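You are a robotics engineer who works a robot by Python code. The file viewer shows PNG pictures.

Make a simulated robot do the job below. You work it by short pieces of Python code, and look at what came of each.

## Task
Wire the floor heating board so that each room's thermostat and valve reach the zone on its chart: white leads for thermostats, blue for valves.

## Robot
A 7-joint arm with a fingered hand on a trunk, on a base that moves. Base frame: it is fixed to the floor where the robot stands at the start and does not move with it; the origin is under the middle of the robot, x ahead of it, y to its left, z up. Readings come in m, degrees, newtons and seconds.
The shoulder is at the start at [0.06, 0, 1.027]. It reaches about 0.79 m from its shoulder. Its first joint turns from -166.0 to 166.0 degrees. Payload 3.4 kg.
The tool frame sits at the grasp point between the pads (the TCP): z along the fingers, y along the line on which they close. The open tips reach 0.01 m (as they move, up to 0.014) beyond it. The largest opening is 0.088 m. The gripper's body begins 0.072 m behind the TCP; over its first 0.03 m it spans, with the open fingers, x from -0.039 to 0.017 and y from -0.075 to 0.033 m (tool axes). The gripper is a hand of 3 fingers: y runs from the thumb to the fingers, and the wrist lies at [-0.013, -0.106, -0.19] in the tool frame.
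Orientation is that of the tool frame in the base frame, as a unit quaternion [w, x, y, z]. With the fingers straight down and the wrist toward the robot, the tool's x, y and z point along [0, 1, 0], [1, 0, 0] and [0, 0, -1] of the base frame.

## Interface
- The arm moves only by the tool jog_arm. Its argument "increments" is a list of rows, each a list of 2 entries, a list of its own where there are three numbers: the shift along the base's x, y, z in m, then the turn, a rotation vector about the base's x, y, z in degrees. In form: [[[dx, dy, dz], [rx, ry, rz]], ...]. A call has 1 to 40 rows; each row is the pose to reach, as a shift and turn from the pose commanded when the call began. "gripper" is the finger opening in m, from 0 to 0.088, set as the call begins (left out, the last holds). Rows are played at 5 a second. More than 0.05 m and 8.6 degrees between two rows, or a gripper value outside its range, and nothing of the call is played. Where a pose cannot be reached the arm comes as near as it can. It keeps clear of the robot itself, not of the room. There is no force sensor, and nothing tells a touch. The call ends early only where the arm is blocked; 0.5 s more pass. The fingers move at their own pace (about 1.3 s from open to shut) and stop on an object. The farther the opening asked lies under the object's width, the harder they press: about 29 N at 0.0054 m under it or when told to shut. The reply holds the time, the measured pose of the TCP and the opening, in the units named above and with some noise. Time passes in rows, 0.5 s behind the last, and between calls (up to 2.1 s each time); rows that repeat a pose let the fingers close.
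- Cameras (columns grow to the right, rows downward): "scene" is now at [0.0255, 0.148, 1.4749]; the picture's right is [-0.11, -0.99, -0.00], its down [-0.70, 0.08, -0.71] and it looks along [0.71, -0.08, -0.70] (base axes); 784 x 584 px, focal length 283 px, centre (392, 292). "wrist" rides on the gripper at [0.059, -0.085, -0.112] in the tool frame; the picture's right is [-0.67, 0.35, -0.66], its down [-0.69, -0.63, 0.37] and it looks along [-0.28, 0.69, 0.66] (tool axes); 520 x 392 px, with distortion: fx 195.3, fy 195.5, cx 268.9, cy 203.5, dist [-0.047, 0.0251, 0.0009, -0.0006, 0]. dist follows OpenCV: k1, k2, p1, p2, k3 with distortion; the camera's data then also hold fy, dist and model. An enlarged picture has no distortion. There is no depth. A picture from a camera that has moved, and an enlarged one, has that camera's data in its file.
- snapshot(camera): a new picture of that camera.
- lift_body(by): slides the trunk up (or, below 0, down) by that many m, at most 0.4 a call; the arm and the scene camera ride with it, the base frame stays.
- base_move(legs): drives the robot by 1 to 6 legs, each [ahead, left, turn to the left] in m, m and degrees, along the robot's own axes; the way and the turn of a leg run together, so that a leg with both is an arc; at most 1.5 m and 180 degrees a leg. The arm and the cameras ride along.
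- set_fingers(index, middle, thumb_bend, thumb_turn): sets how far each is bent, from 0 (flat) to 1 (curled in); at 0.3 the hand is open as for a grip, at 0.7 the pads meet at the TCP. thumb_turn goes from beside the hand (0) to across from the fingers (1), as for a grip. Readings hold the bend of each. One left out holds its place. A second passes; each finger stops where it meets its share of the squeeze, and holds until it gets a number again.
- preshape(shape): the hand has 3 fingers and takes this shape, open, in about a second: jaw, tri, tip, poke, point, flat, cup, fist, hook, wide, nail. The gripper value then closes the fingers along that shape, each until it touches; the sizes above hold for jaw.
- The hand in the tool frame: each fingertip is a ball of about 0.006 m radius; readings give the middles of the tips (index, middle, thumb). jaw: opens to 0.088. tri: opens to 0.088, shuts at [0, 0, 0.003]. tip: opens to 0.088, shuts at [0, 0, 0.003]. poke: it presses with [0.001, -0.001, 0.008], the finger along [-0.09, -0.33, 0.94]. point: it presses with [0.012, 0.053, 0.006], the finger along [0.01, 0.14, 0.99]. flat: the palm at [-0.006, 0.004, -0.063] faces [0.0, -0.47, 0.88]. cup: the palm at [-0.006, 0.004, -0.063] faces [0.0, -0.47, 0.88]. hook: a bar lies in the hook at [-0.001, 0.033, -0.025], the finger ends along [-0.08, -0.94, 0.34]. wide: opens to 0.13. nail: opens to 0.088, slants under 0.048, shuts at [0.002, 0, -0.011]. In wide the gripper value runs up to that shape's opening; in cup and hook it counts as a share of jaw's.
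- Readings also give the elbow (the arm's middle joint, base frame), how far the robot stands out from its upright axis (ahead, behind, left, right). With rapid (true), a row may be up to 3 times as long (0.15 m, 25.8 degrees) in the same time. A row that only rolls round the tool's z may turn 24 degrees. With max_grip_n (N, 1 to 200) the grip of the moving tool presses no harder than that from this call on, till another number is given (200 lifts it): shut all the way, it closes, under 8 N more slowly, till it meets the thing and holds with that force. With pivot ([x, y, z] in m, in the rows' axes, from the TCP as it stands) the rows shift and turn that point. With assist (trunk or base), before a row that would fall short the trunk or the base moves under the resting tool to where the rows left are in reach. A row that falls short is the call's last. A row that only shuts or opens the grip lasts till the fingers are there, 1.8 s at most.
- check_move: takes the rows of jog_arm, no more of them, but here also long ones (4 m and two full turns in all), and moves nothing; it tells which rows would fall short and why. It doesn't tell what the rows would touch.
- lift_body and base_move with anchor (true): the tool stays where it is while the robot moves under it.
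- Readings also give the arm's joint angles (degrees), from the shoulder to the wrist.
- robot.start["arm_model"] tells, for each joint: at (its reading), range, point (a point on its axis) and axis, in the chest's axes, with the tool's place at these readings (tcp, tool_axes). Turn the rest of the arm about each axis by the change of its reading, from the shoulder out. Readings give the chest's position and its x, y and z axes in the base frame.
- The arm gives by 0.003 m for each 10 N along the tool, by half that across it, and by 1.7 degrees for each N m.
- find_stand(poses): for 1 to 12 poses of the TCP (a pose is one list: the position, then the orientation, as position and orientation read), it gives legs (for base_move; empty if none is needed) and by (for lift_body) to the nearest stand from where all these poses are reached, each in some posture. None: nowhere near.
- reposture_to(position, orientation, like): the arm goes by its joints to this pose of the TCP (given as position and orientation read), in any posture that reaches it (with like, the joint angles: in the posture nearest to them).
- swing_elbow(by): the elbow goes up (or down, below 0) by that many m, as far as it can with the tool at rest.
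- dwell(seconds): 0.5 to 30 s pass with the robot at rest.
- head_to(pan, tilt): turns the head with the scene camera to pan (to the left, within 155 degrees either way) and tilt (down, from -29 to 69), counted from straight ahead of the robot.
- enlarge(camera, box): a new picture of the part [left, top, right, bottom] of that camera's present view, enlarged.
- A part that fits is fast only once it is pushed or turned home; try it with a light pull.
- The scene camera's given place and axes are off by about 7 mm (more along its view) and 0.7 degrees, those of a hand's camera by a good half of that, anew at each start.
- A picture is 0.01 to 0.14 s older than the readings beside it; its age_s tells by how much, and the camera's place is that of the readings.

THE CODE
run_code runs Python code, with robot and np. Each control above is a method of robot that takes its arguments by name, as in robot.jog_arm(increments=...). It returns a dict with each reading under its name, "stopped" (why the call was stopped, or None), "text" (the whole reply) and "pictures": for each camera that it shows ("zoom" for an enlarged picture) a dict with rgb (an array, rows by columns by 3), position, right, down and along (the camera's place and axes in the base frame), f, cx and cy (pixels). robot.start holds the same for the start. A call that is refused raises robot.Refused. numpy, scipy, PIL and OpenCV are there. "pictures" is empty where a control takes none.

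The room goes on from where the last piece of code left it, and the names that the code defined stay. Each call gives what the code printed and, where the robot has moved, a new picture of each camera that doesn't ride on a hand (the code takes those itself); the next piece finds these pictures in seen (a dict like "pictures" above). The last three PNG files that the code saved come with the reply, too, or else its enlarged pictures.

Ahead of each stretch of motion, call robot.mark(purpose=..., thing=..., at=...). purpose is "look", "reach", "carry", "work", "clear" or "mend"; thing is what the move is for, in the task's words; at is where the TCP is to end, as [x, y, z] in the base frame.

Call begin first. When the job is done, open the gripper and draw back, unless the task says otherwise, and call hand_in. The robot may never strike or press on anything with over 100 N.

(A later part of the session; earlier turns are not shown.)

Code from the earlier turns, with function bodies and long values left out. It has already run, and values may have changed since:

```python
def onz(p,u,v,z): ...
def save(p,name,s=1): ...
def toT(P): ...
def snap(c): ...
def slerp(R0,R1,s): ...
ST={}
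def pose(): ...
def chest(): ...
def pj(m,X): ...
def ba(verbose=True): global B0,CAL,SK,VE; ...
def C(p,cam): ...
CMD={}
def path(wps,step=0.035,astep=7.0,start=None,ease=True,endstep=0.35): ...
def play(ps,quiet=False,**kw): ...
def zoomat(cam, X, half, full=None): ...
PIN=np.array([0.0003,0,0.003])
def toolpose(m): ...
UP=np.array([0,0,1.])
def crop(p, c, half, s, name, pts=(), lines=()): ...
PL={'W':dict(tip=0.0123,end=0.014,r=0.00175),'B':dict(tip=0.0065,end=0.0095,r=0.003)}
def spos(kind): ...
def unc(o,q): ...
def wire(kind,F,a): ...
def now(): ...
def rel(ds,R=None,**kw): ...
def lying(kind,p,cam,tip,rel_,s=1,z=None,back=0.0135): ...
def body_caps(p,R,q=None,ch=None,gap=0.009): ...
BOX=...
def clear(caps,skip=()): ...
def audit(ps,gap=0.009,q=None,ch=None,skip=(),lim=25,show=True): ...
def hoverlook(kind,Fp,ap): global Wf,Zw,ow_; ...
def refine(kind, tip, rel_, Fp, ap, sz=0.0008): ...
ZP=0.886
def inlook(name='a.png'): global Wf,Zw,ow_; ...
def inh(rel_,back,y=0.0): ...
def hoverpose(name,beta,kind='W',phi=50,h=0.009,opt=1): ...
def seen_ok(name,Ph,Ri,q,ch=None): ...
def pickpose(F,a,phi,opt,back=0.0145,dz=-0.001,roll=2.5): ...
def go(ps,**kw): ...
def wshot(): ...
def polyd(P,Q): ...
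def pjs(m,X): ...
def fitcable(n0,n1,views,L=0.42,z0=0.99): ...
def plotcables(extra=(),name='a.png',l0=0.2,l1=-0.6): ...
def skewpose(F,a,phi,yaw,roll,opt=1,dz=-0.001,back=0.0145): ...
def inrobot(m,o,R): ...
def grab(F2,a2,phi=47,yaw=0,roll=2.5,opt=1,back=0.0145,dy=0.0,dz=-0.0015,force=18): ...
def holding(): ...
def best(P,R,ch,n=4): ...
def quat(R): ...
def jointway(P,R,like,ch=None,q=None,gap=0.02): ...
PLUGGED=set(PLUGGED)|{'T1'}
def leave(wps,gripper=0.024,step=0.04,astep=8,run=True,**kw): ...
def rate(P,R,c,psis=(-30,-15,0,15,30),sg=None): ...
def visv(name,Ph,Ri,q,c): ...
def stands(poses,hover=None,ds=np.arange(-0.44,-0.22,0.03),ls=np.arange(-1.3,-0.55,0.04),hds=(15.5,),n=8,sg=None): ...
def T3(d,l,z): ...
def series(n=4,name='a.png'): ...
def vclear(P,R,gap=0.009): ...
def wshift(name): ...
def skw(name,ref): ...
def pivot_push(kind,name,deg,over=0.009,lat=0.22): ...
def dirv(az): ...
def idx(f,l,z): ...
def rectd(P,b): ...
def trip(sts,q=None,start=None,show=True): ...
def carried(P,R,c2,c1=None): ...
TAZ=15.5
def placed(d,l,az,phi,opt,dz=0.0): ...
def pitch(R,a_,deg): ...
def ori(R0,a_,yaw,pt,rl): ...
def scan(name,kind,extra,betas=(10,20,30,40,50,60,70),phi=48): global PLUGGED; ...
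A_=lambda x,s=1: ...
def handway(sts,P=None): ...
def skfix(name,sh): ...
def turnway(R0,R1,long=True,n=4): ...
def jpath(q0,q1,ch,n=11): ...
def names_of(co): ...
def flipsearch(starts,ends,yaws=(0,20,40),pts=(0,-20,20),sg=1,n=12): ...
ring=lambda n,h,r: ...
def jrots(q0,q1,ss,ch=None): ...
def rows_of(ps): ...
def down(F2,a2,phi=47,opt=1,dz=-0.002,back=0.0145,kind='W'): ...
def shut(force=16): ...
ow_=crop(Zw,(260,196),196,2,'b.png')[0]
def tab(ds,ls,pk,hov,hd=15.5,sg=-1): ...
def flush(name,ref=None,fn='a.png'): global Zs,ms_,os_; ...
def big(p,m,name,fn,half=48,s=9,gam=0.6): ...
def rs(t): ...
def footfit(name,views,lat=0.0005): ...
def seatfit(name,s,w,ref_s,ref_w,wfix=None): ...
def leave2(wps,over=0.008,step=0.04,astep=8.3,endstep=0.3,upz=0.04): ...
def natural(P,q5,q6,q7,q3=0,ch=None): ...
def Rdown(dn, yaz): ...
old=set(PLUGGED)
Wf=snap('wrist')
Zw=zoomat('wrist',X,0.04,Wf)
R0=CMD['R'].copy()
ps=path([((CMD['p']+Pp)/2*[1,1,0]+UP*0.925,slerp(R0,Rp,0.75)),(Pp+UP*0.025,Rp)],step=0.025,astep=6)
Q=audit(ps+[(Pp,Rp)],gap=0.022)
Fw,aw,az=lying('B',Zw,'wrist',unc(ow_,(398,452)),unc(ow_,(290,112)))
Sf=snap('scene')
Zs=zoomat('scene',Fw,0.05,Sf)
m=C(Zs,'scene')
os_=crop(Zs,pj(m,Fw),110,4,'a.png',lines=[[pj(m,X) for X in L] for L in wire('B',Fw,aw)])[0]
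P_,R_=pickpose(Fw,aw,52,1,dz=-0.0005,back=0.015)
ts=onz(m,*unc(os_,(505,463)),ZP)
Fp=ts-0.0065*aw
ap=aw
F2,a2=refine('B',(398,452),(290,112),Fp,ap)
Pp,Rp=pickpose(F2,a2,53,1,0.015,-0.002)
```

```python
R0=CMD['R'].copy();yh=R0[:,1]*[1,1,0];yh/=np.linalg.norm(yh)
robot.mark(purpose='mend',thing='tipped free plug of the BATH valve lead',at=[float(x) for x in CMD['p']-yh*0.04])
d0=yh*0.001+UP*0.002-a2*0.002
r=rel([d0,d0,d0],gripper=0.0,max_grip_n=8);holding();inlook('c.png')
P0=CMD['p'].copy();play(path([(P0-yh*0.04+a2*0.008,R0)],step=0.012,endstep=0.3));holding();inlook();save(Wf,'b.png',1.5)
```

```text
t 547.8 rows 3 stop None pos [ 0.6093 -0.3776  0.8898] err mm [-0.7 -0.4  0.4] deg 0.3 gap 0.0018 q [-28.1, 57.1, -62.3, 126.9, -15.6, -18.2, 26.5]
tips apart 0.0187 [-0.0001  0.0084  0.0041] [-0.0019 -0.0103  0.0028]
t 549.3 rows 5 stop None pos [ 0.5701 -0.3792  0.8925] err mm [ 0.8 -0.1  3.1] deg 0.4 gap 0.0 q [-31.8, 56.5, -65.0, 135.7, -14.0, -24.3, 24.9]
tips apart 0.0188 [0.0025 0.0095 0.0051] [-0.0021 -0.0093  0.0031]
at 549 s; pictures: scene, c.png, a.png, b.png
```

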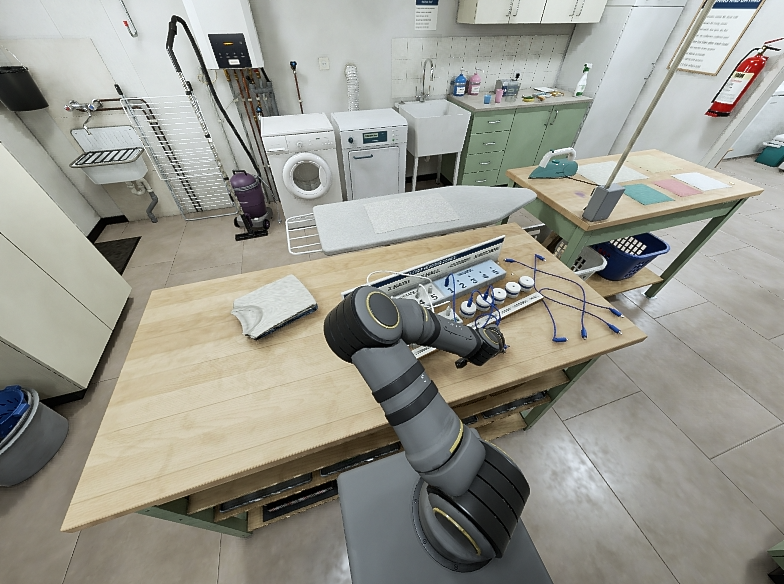

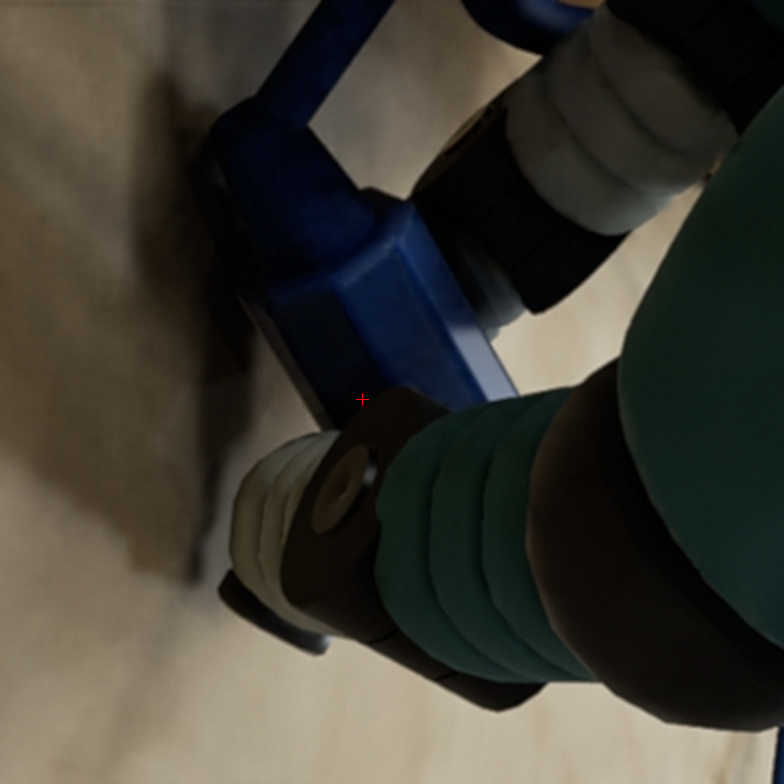

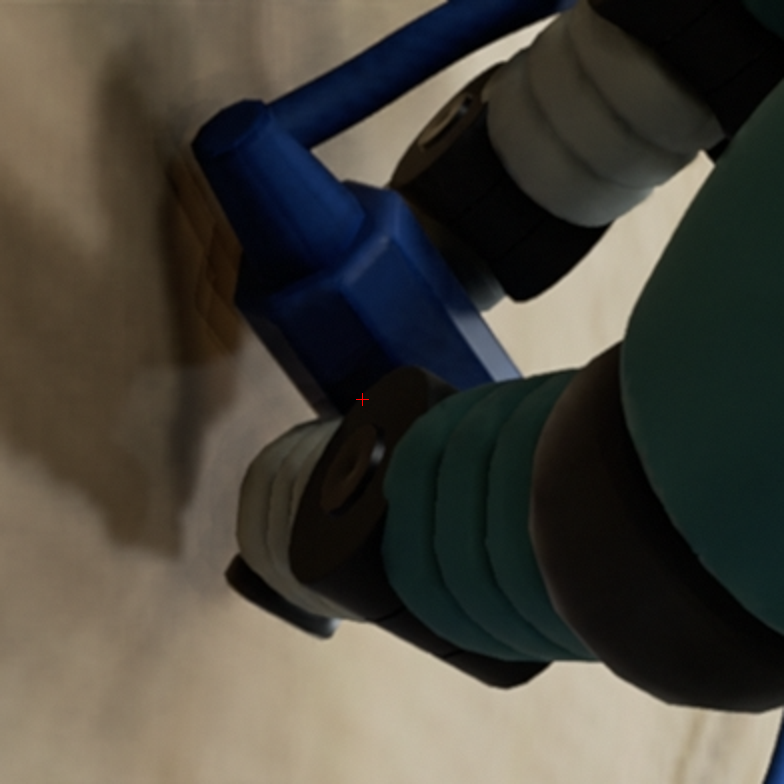

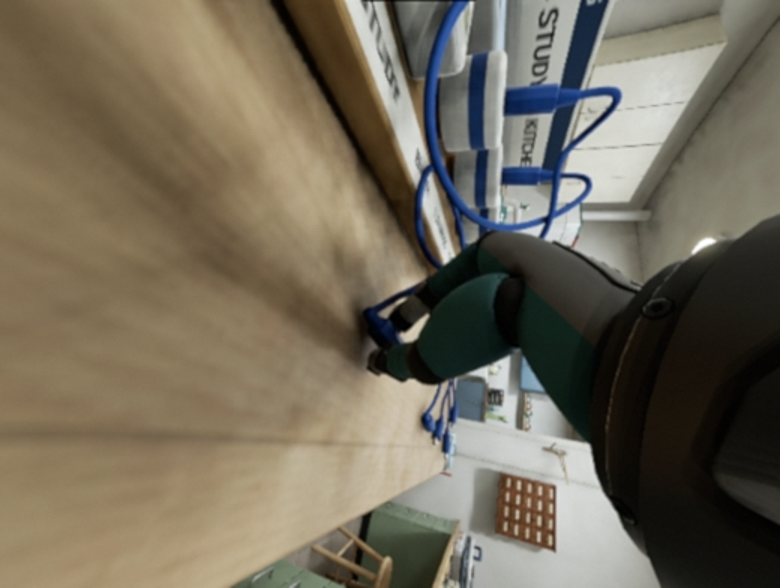

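```python
G=CMD['p']+CMD['R']@PIN;Pq,Rq_=pickpose(np.r_[G[:2],ZP]+a2*0.001,a2,48,1,0.0,-0.0015)
R0=CMD['R'].copy();P0=CMD['p'].copy()
play([((P0+Pq)/2,slerp(R0,Rq_,0.5)),(Pq,Rq_),(Pq,Rq_)],gripper=0.0125);holding();inlook()
```

```text
t 550.5 rows 3 stop None pos [ 0.5686 -0.3786  0.8883] err mm [-0.5  1.2  1.4] deg 0.3 gap 0.0176 q [-36.2, 63.4, -65.3, 135.5, -8.2, -22.5, 24.5]
tips apart 0.0280 [-0.0002  0.014   0.003 ] [-0.0021 -0.014   0.0019]
at 551 s; pictures: scene, a.png
```

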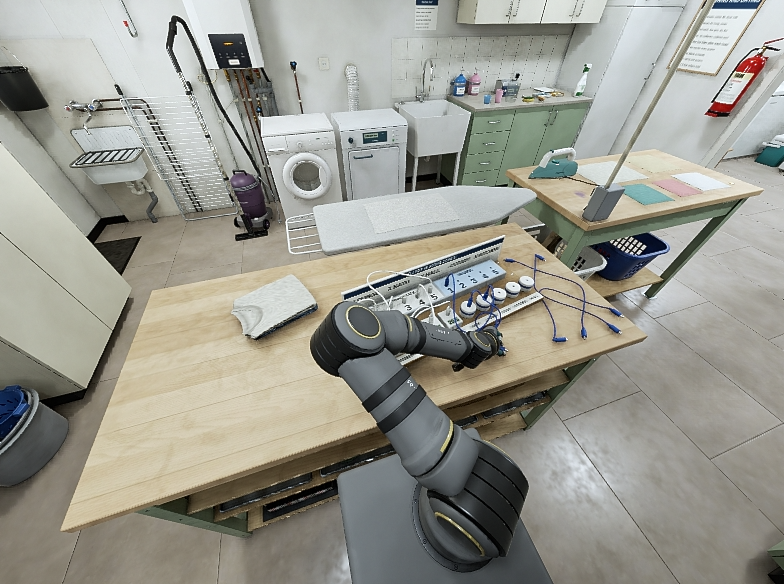

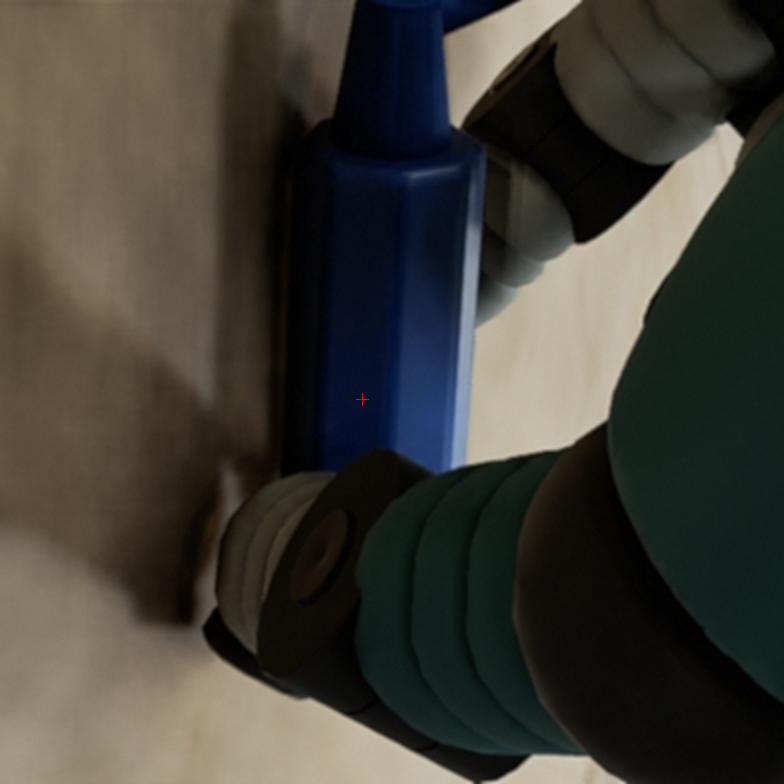

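```python
def lay2(back,ax):
    m=C(Zw,'wrist');p,R=toolpose(Zw);z=(p+R@PIN)[2]
    for zz in (ZP,z):
        b_=onz(m,*unc(ow_,back),zz);c_=onz(m,*unc(ow_,ax),zz);d_=(c_-b_)/np.linalg.norm(c_-b_)
        print('z %.4f'%zz,'az',np.degrees(np.arctan2(d_[1],d_[0])),'in tool',np.round(R.T@d_,3),'pinch behind back %.4f'%((p+R@PIN-b_)@d_),'lateral %.4f'%np.cross(d_,p+R@PIN-b_)[2])
lay2((392,135),(375,450));print(np.degrees(np.arctan2(a2[1],a2[0])));save(Wf,'b.png',1.5)
Zx=zoomat('wrist',pose()[0],0.06,Wf);save(Zx,'a.png',1.5)
```

```text
z 0.8860 az -121.85084850944106 in tool [-0.693 -0.393  0.604] pinch behind back 0.0181 lateral -0.0034
z 0.8861 az -121.85084850944128 in tool [-0.693 -0.393  0.604] pinch behind back 0.0182 lateral -0.0032
-98.61316041943776
at 551 s; pictures: b.png, a.png
```

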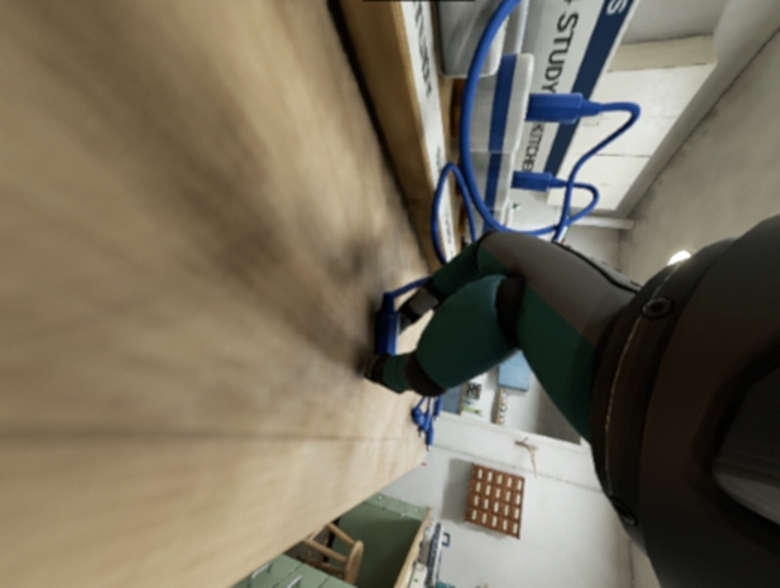

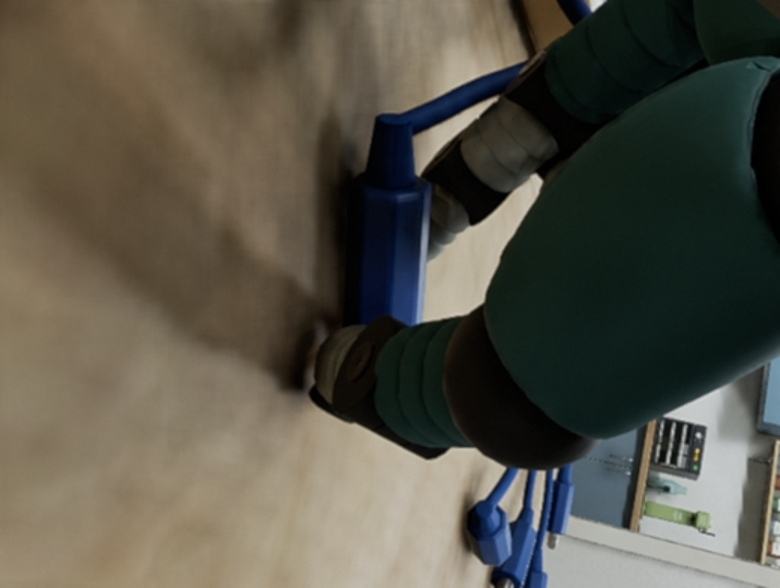

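```python
inlook('a.png')
S_=snap('scene');save(S_,'s.png') if False else None
from PIL import Image
Image.fromarray(S_['rgb']).resize((1568,1168),Image.LANCZOS).save('s.png')
Image.fromarray(Wf['rgb']).resize((1040,784),Image.LANCZOS).save('w.png')
print(PIN,CMD)
```

```text
[0.0003 0.     0.003 ] {'p': array([ 0.5691, -0.3798,  0.8869]), 'R': array([[ 0.1402,  0.9878, -0.0682],
       [ 0.7304, -0.1496, -0.6664],
       [-0.6685,  0.0436, -0.7424]])}
at 551 s; pictures: a.png, s.png, w.png
```

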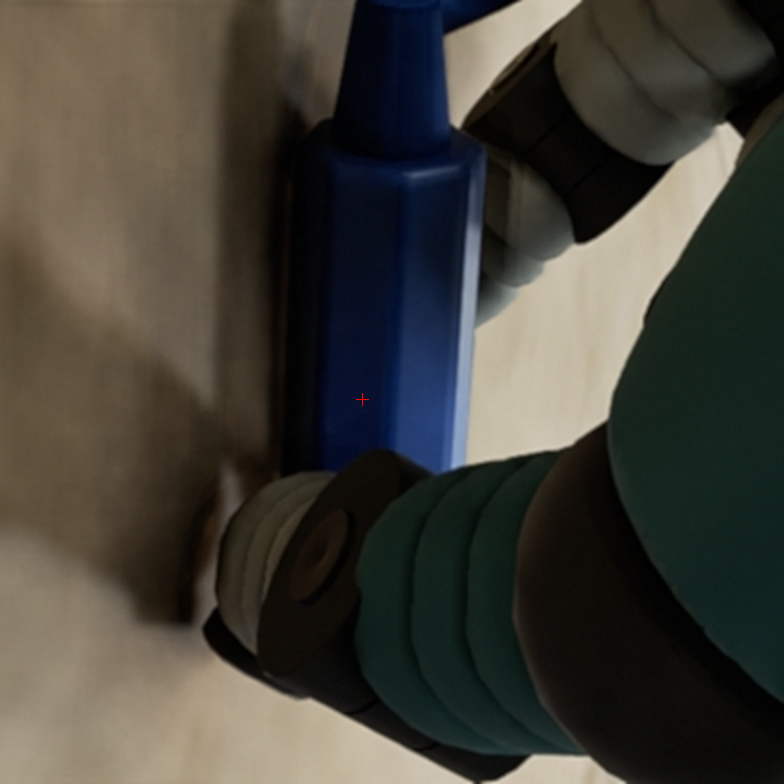

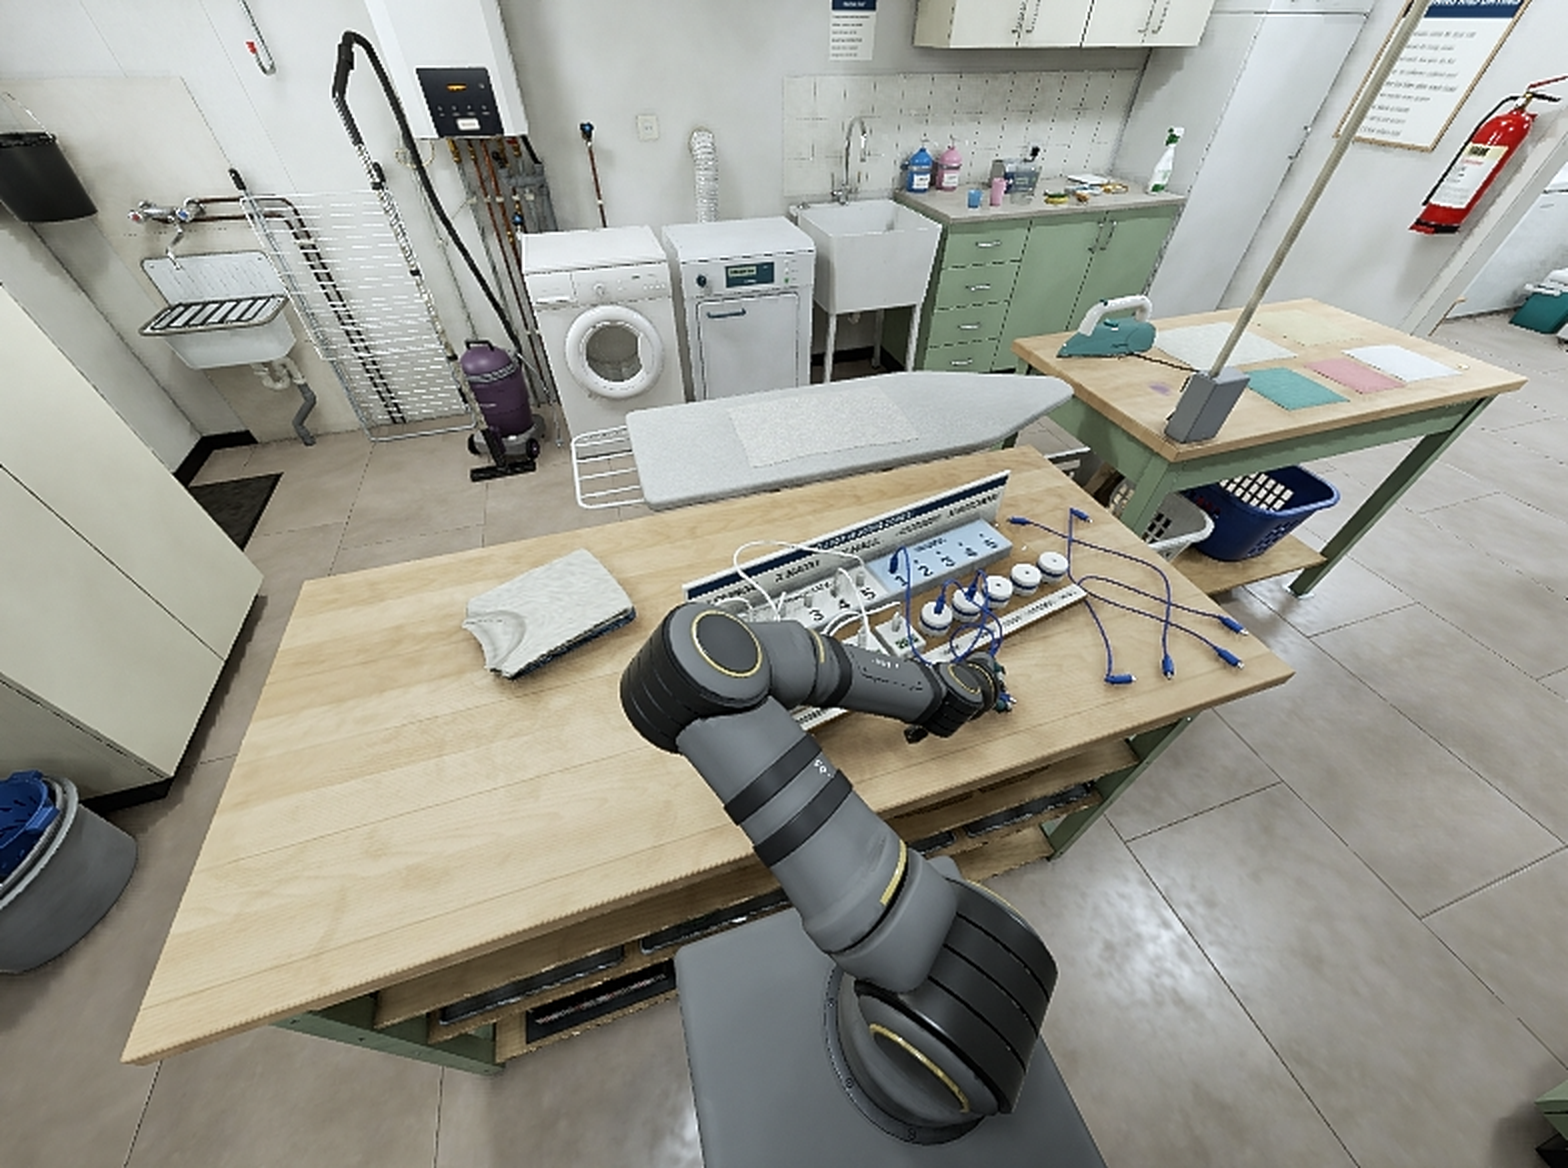

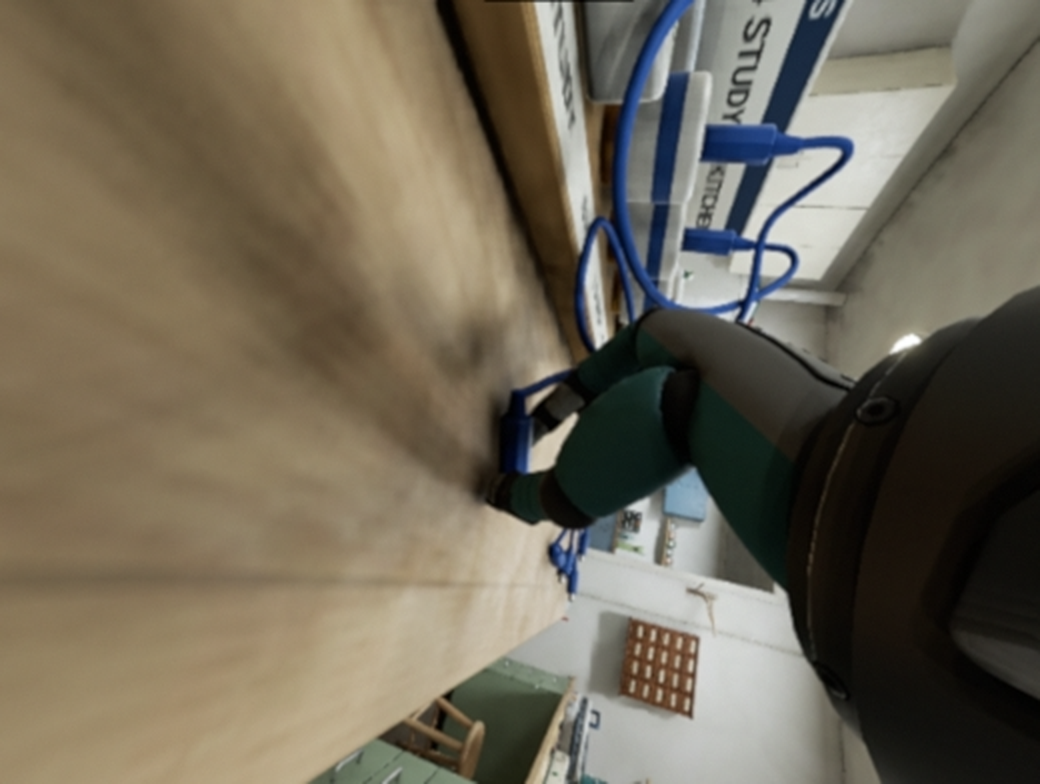

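```python
print(PL,spos('B'))
lay2((388,143),(372,465))
lay2((388,143),(400,3))
Zs=zoomat('scene',T3(0.10,-0.99,ZP),0.1);save(Zs,'s.png')
print(ST['fingertips'],ST['joint angles'])
```

```text
{'W': {'tip': 0.0123, 'end': 0.014, 'r': 0.00175}, 'B': {'tip': 0.0065, 'end': 0.0095, 'r': 0.003}} {'tip': 0.0065, 'face': 0.0, 'back': -0.026, 'rel': -0.036}
z 0.8860 az -121.23786817960084 in tool [-0.696 -0.383  0.607] pinch behind back 0.0178 lateral -0.0029
z 0.8861 az -121.23786817960084 in tool [-0.696 -0.383  0.607] pinch behind back 0.0178 lateral -0.0027
z 0.8860 az 52.66702427532456 in tool [ 0.665  0.479 -0.573] pinch behind back -0.0180 lateral 0.0010
z 0.8861 az 52.66702427532476 in tool [ 0.665  0.479 -0.573] pinch behind back -0.0180 lateral 0.0008
[[-0.0002, 0.014, 0.003], [-0.0074, -0.0042, -0.0428], [-0.0021, -0.014, 0.0019]] [-36.2, 63.4, -65.3, 135.5, -8.2, -22.5, 24.5]
at 551 s; pictures: s.png
```

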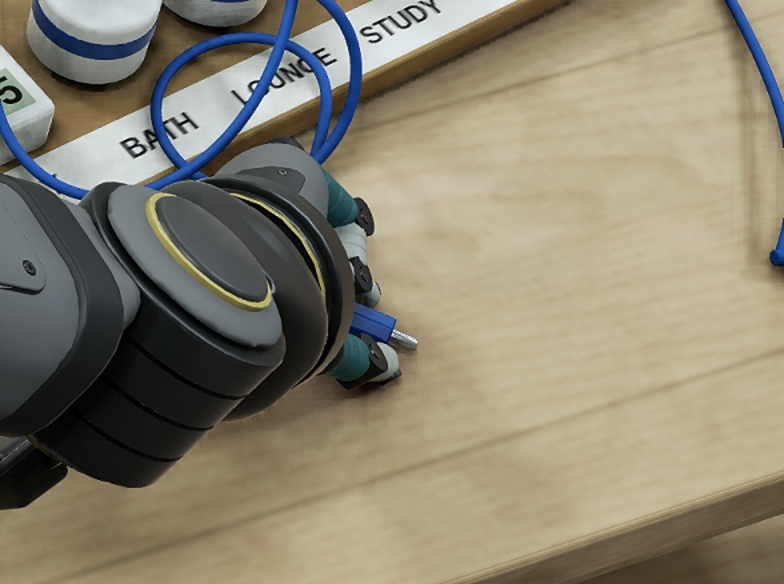

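```python
m=C(Zs,'scene')
tp=onz(m,411,344,ZP);fc=onz(m,390,331,ZP);ax=onz(m,355,316,ZP)
print(tp,fc,ax,np.degrees(np.arctan2(*(tp-ax)[1::-1])))
mw=C(Zw,'wrist');b_=onz(mw,*unc(ow_,(388,143)),ZP);a3=dirv(-122.5);F3=b_+0.026*a3;print(F3,toT(F3))
for az in(-122,-116,-110):
  for phi in(48,51):
    a_=dirv(az);G=F3-0.0145*a3
    Pp,Rp=pickpose(G+0.0145*a_,a_,phi,1,back=0.0145,dz=-0.002)
    print(az,phi,Pp-CMD['p'],{k:v for k,v in clear(body_caps(Pp,Rp,gap=0.014)).items() if v[0]<20})
    audit(path([(Pp,Rp)],step=0.01,astep=5))
```

```text
[ 0.5614 -0.3928  0.886 ] [ 0.5668 -0.3873  0.886 ] [ 0.5733 -0.377   0.886 ] -126.92266848318178
[ 0.5659 -0.3875  0.886 ] [ 0.0848 -0.9811]
-122 48 [ 0.0054  0.0061 -0.0005] {'board': (19.0, 'cam'), 'table': (-2.0, 'tip')}
rows 7 end q [-36.  66. -64. 122.   1.   9.  32.] err 0.0000 margin 12 max dq 6 min|q6| 2 {'board': (19.0, 'cam', 6), 'therm': (21.1, 'cam', 6), 'table': (-1.9, 'tip', 5)}
-122 51 [ 0.0054  0.006  -0.0004] {'table': (-2.0, 'tip')}
rows 7 end q [-35.  63. -63. 123.   0.   7.  32.] err 0.0000 margin 12 max dq 6 min|q6| 1 {'table': (-1.9, 'tip', 5)}
-116 48 [ 0.0053  0.0062 -0.0005] {'table': (-2.0, 'tip')}
rows 5 end q [-37.  65. -64. 126.  -1.   1.  30.] err 0.0000 margin 12 max dq 7 min|q6| 1 {'table': (-1.9, 'tip', 3)}
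-116 51 [ 0.0052  0.0061 -0.0004] {'table': (-2.0, 'tip')}
rows 5 end q [-35.  62. -64. 126.  -2.  -1.  30.] err 0.0000 margin 12 max dq 6 min|q6| 1 {'table': (-1.9, 'tip', 4)}
-110 48 [ 0.0051  0.0063 -0.0005] {'table': (-2.0, 'tip')}
rows 4 end q [-37.  64. -64. 129.  -3.  -7.  28.] err 0.0000 margin 12 max dq 5 min|q6| 7 {'table': (-1.9, 'tip', 3)}
-110 51 [ 0.0051  0.0061 -0.0004] {'table': (-2.0, 'tip')}
rows 4 end q [-35.  61. -64. 130.  -5.  -8.  28.] err 0.0000 margin 12 max dq 5 min|q6| 8 {'table': (-1.9, 'tip', 3)}
at 551 s; pictures: none, as the robot has not moved
```

```python
a_=dirv(-118);G=F3-0.0155*a3
Pp,Rp=pickpose(G+0.0145*a_,a_,48,1,back=0.0145,dz=-0.0017)
robot.mark(purpose='mend',thing='free plug of the blue bath valve lead',at=Pp.tolist())
go(path([(Pp,Rp)],step=0.01,astep=5))
inlook();Zs=zoomat('scene',T3(0.10,-0.99,ZP),0.1);save(Zs,'s.png');holding()
```

```text
t 552.5 rows 6 stop None pos [ 0.5739 -0.3727  0.8875] err mm [-1.1  0.1  0.8] deg 0.4 gap 0.012 q [-37.7, 66.0, -64.5, 124.2, -0.1, 4.9, 30.9]
tips apart 0.0219 [0.     0.0111 0.0021] [-0.0005 -0.0108  0.0018]
at 552 s; pictures: scene, a.png, s.png
```

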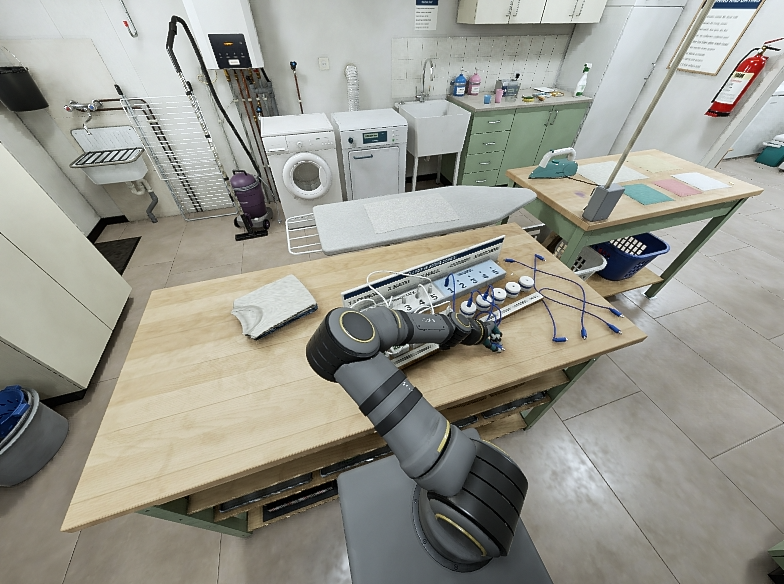

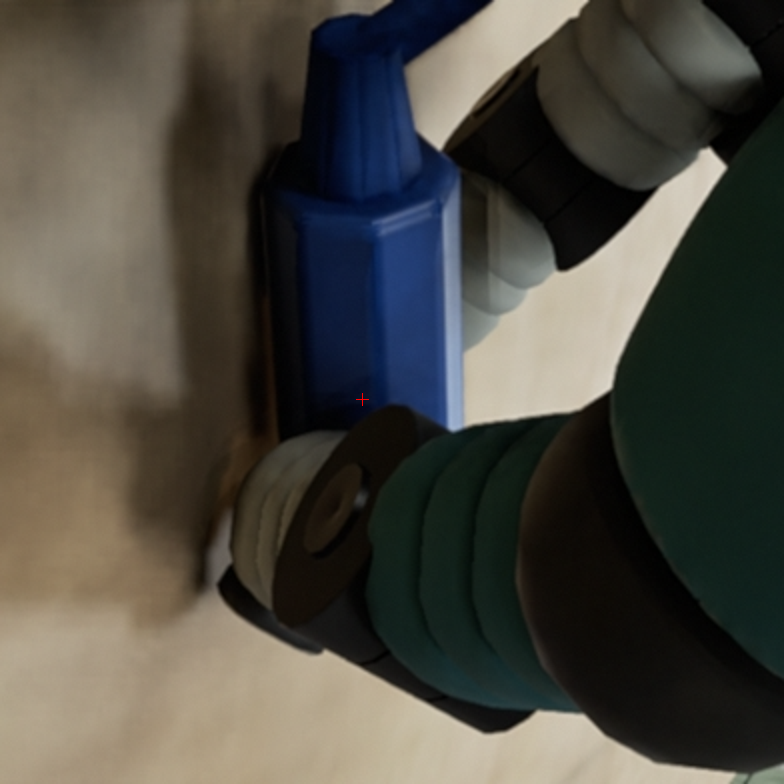

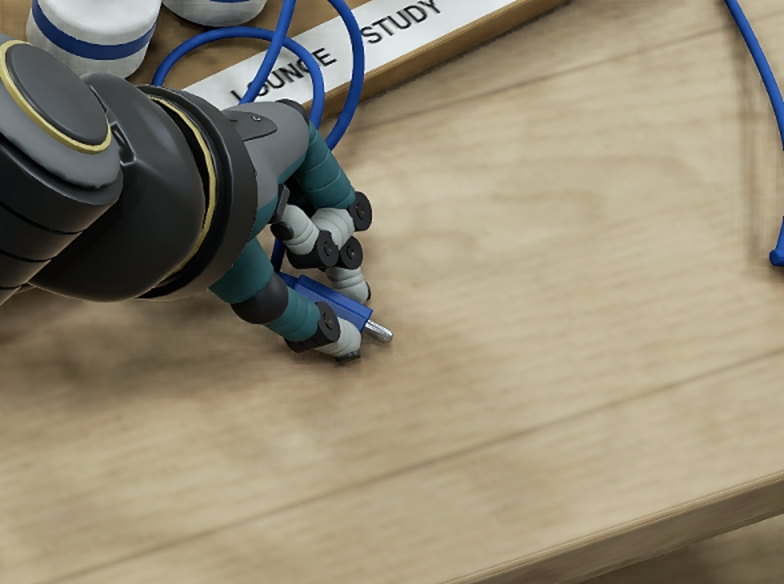

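```python
lay2((360,178),(368,430))
lay2((360,178),(356,35))
inh((356,35),(360,178))
m=C(Zs,'scene')
tp=onz(m,387,336,ZP);fc=onz(m,366,323,ZP);bk=onz(m,298,287,ZP)
p,R=pose();print(tp,fc,bk,np.degrees(np.arctan2(*(tp-bk)[1::-1])),p+R@PIN)
```

```text
z 0.8860 az -129.62316259926104 in tool [-0.732 -0.198  0.651] pinch behind back 0.0173 lateral -0.0010
z 0.8861 az -129.6231625992609 in tool [-0.732 -0.198  0.651] pinch behind back 0.0174 lateral -0.0008
z 0.8860 az 49.88349690247262 in tool [ 0.731  0.207 -0.65 ] pinch behind back -0.0173 lateral 0.0009
z 0.8861 az 49.88349690247214 in tool [ 0.731  0.207 -0.65 ] pinch behind back -0.0174 lateral 0.0007
len 0.0118 phi 43.0 off -0.0003 behind back 0.0215
[ 0.565  -0.3859  0.886 ] [ 0.5705 -0.3802  0.886 ] [ 0.5859 -0.361   0.886 ] -130.07895633597695 [ 0.5731 -0.3743  0.8851]
at 552 s; pictures: none, as the robot has not moved
```

```python
print(PLUGGED==old, SK['ZV2'],SK['V2'],SK['V1'],BOX)
for phi in (42,48):
  for b in(20,30,40,50,60,70,80):
    Ph,Ri=hoverpose('ZV2',b,'B',phi);P_=Ph-UP*(0.009+0.0095+0.0063+0.002)
    c=clear(body_caps(P_,Ri,gap=0.009),skip=('ZV2',));c2_=clear(body_caps(P_+UP*0.002,Ri,gap=0.022),skip=('ZV2',))
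    print(phi,b,{k:(min(v[0],c2_[k][0]),v[1]) for k,v in c.items() if min(v[0],c2_[k][0])<14})
tab([-0.26],[-0.68,-0.72,-0.76],[],[('ZV2',(50,55,60,65))],sg=1)
```

```text
True [ 0.8001 -0.2977  0.9292] [ 0.71   -0.3575  0.9372] [ 0.6839 -0.3044  0.9372] {'board': (-0.1645, 0.056, -0.516, 0.087, 0.87, 0.897), 'ctl': (-0.044, 0.039, -0.464, 0.04, 0.87, 0.9293), 'sign': (0.045, 0.055, -0.512, 0.08, 0.87, 1.006), 'therm': (-0.138, -0.077, -0.21, 0.081, 0.87, 0.9232), 'valves': (-0.135, -0.088, -0.51, -0.222, 0.87, 0.937)}
42 20 {'ctl': (1.1, 'tip'), 'plugV1': (11.8, 'flange'), 'plugV2': (11.9, 'flange')}
42 30 {'ctl': (1.1, 'tip'), 'plugV2': (4.5, 'flange')}
42 40 {'ctl': (1.1, 'tip'), 'plugV2': (3.5, 'flange')}
42 50 {'ctl': (1.1, 'tip'), 'plugV2': (9.3, 'flange')}
42 60 {'ctl': (1.1, 'tip')}
42 70 {'ctl': (1.1, 'tip'), 'sign': (12.2, 'finger')}
42 80 {'ctl': (1.1, 'tip'), 'sign': (7.7, 'finger')}
48 20 {'ctl': (1.1, 'tip'), 'plugV1': (5.2, 'flange'), 'plugV2': (1.9, 'flange')}
48 30 {'ctl': (1.1, 'tip'), 'plugV2': (-6.3, 'flange')}
48 40 {'ctl': (1.1, 'tip'), 'plugV2': (-5.7, 'flange')}
48 50 {'ctl': (1.1, 'tip'), 'plugV2': (3.3, 'flange')}
48 60 {'ctl': (1.1, 'tip')}
48 70 {'ctl': (1.1, 'tip'), 'sign': (13.0, 'finger')}
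48 80 {'ctl': (1.1, 'tip'), 'sign': (8.1, 'finger')}
-0.26 -0.68 [] ZV2 50:61/6/49 55:57/6/55 60:48/6/61 65:36/7/68
-0.26 -0.72 [] ZV2 50:67/5/46 55:63/6/51 60:58/6/56 65:53/6/56
-0.26 -0.76 [] ZV2 50:59/5/42 55:64/5/47 60:62/5/44 65:59/6/50
at 552 s; pictures: none, as the robot has not moved
```

```python
robot.mark(purpose='carry',thing='blue bath valve lead, free plug to zone 2',at=(CMD['p']+UP*0.02).tolist())
r=rel([(0,0,0)]*2+[(0,0,0.003),(0,0,0.01),(0,0,0.02)],gripper=0.0,max_grip_n=14)
inlook();Zs=zoomat('scene',T3(0.14,-0.96,ZP+0.03),0.16);save(Zs,'s.png');holding()
```

```text
t 554.3 rows 5 stop None pos [ 0.5742 -0.3724  0.9073] err mm [-0.8  0.4  0.6] deg 0.3 gap 0.0087 q [-38.9, 62.5, -66.9, 125.2, -1.6, 6.2, 29.0]
tips apart 0.0212 [-0.0002  0.0114  0.0043] [-0.0011 -0.0098  0.002 ]
at 554 s; pictures: scene, a.png, s.png
```

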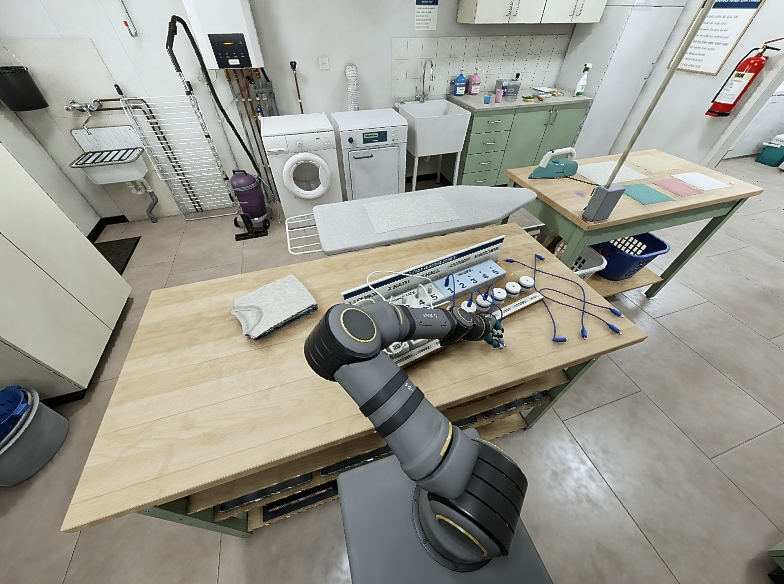

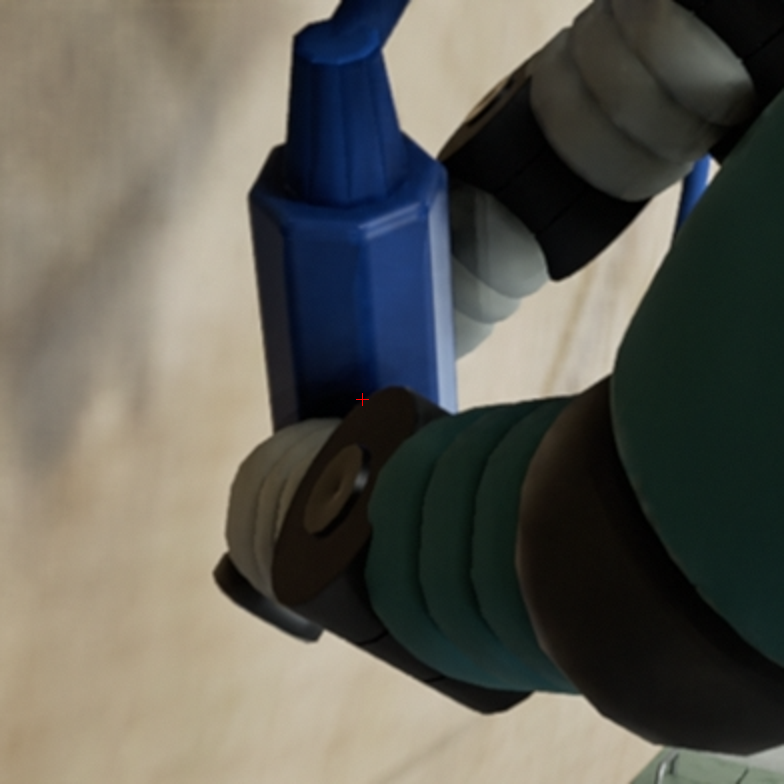

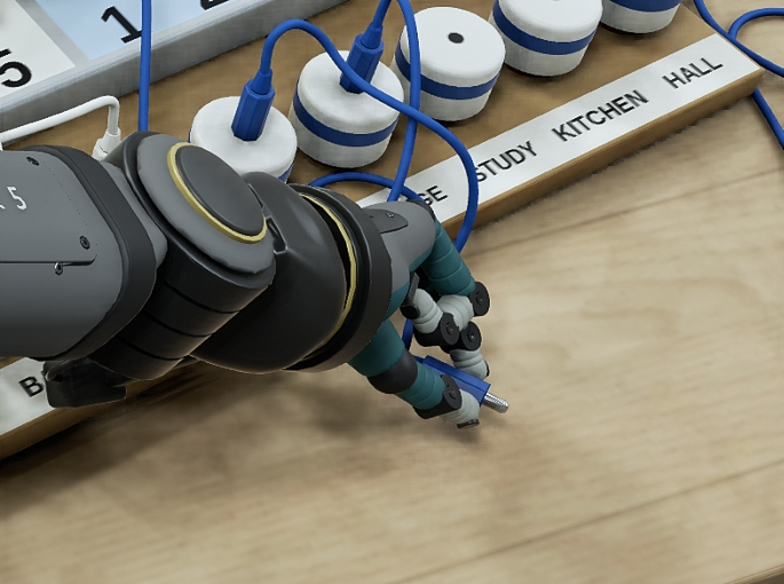

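```python
inh((337,42),(346,185))
ch=chest();q0=np.array(ST['joint angles']);print(ch[0])
Ph,Ri=hoverpose('ZV2',61,'B',47,h=0.011-0.006)
m_,qI=rate(Ph,Ri,ch,psis=(0,),sg=1);print(m_,np.round(qI));seen_ok('ZV2',Ph,Ri,qI)
P1=T3(0.06,-0.93,1.04)
R1=jrots(q0,qI,[0.12])[0]
ps1=path([(CMD['p']+UP*0.03-dirv(TAZ)*0.012,slerp(CMD['R'],R1,0.2)),(P1,R1)]);Q=audit(ps1);q1=Q[-1]
for P2 in(T3(0.12,-0.78,1.12),T3(0.16,-0.8,1.15)):
  for s in(0.6,0.75,0.9):
    R2=jrots(q0,qI,[s])[0];m2,q2=rate(P2,R2,ch,psis=(0,),sg=1);print(s,round(m2),np.round(q2), 'pin',np.round(R2@np.array([-0.743,0,0.669]),2))
    print([ (np.round(toT(p),2).tolist(),round(p[2],2),round(np.linalg.norm(p-SK['V1']-UP*0.036),2)) for p,R,q in jpath(q1,q2,ch,6)])
```

```text
len 0.0118 phi 44.3 off 0.0002 behind back 0.0205
[ 0.1539 -0.1894  1.1076]
48.444587172656554 [ 45.  65.   0.  50.  65.  61. -43.]
vis [(np.float64(10.8), 'tip'), (np.float64(3.6), 'tip'), (np.float64(18.9), 'finger')]
rows 6 end q [-64.  36. -96. 129. -13.  32.  15.] err 0.0000 margin 17 max dq 7 min|q6| 7 {}
0.6 42 [ 21.  -2.  -0. 104.  -1.  73.  19.] pin [-0.62 -0.54 -0.57]
[([0.06, -0.93], np.float64(1.04), np.float64(0.17)), ([0.06, -0.9], np.float64(0.99), np.float64(0.16)), ([0.07, -0.87], np.float64(0.97), np.float64(0.16)), ([0.1, -0.83], np.float64(1.0), np.float64(0.16)), ([0.11, -0.8], np.float64(1.05), np.float64(0.18)), ([0.12, -0.78], np.float64(1.12), np.float64(0.23))]
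0.75 36 [ 32.  -6.  -0. 111.  20.  66.   0.] pin [-0.5  -0.34 -0.8 ]
[([0.06, -0.93], np.float64(1.04), np.float64(0.17)), ([0.05, -0.9], np.float64(0.98), np.float64(0.17)), ([0.06, -0.86], np.float64(0.96), np.float64(0.18)), ([0.09, -0.83], np.float64(0.98), np.float64(0.17)), ([0.11, -0.8], np.float64(1.05), np.float64(0.19)), ([0.12, -0.78], np.float64(1.12), np.float64(0.23))]
0.9 24 [ 44. -10.  -0. 123.  47.  62. -27.] pin [-0.24 -0.13 -0.96]
[([0.06, -0.93], np.float64(1.04), np.float64(0.17)), ([0.03, -0.9], np.float64(0.96), np.float64(0.19)), ([0.04, -0.85], np.float64(0.94), np.float64(0.2)), ([0.07, -0.81], np.float64(0.97), np.float64(0.19)), ([0.1, -0.79], np.float64(1.04), np.float64(0.2)), ([0.12, -0.78], np.float64(1.12), np.float64(0.23))]
0.6 35 [21.  8.  0. 87. -1. 80. 18.] pin [-0.62 -0.54 -0.57]
[([0.06, -0.93], np.float64(1.04), np.float64(0.17)), ([0.08, -0.91], np.float64(1.0), np.float64(0.15)), ([0.1, -0.88], np.float64(0.99), np.float64(0.13)), ([0.13, -0.85], np.float64(1.01), np.float64(0.13)), ([0.15, -0.82], np.float64(1.07), np.float64(0.16)), ([0.16, -0.8], np.float64(1.15), np.float64(0.23))]
0.75 43 [32.  3.  0. 96. 19. 72.  3.] pin [-0.5  -0.34 -0.8 ]
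[([0.06, -0.93], np.float64(1.04), np.float64(0.17)), ([0.06, -0.91], np.float64(0.99), np.float64(0.16)), ([0.09, -0.88], np.float64(0.97), np.float64(0.15)), ([0.12, -0.84], np.float64(1.0), np.float64(0.14)), ([0.15, -0.82], np.float64(1.06), np.float64(0.16)), ([0.16, -0.8], np.float64(1.15), np.float64(0.23))]
0.9 38 [ 42.  -2.  -0. 109.  45.  65. -21.] pin [-0.24 -0.13 -0.96]
[([0.06, -0.93], np.float64(1.04), np.float64(0.17)), ([0.05, -0.9], np.float64(0.97), np.float64(0.17)), ([0.07, -0.86], np.float64(0.95), np.float64(0.17)), ([0.1, -0.83], np.float64(0.98), np.float64(0.16)), ([0.14, -0.81], np.float64(1.06), np.float64(0.17)), ([0.16, -0.8], np.float64(1.15), np.float64(0.23))]
at 554 s; pictures: none, as the robot has not moved
```

```python
P1=T3(0.05,-0.91,1.14);R1=jrots(q0,qI,[0.22])[0]
ps1=path([(CMD['p']+UP*0.04-dirv(TAZ)*0.02,slerp(CMD['R'],R1,0.15)),(P1,R1)],step=0.035);Q=audit(ps1);q1=Q[-1]
P2=T3(0.17,-0.77,1.18);R2=jrots(q0,qI,[0.75])[0];m2,q2=rate(P2,R2,ch,psis=(0,),sg=1);print(round(m2),np.round(q2))
print([ (np.round(toT(p),2).tolist(),round(float(p[2]),2),round(float(np.linalg.norm(p-SK['V1']-UP*0.036)),2)) for p,R,q in jpath(q1,q2,ch,6)])
robot.mark(purpose='carry',thing='blue bath valve lead, free plug to zone 2',at=Ph.tolist())
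go(ps1)
inlook();Zs=zoomat('scene',T3(0.14,-0.93,1.0),0.25);save(Zs,'s.png');save(Wf,'w.png',2);holding()
```

```text
rows 9 end q [ -76.   31. -116.  115.   -7.   56.   -1.] err 0.0000 margin 17 max dq 9 min|q6| 6 {}
40 [27.  2.  0. 92. 18. 75. 10.]
[([0.05, -0.91], 1.14, 0.24), ([0.07, -0.89], 1.08, 0.19), ([0.1, -0.87], 1.05, 0.16), ([0.13, -0.83], 1.06, 0.16), ([0.16, -0.8], 1.11, 0.2), ([0.17, -0.77], 1.18, 0.27)]
t 557.0 rows 9 stop None pos [ 0.514  -0.3278  1.1409] err mm [0.7 0.6 0.9] deg 0.4 gap 0.0087 q [-77.6, 28.9, -115.7, 114.5, -10.3, 56.8, 2.0]
tips apart 0.0210 [-0.0003  0.011   0.004 ] [-0.0005 -0.01    0.0019]
at 557 s; pictures: scene, a.png, s.png, w.png
```

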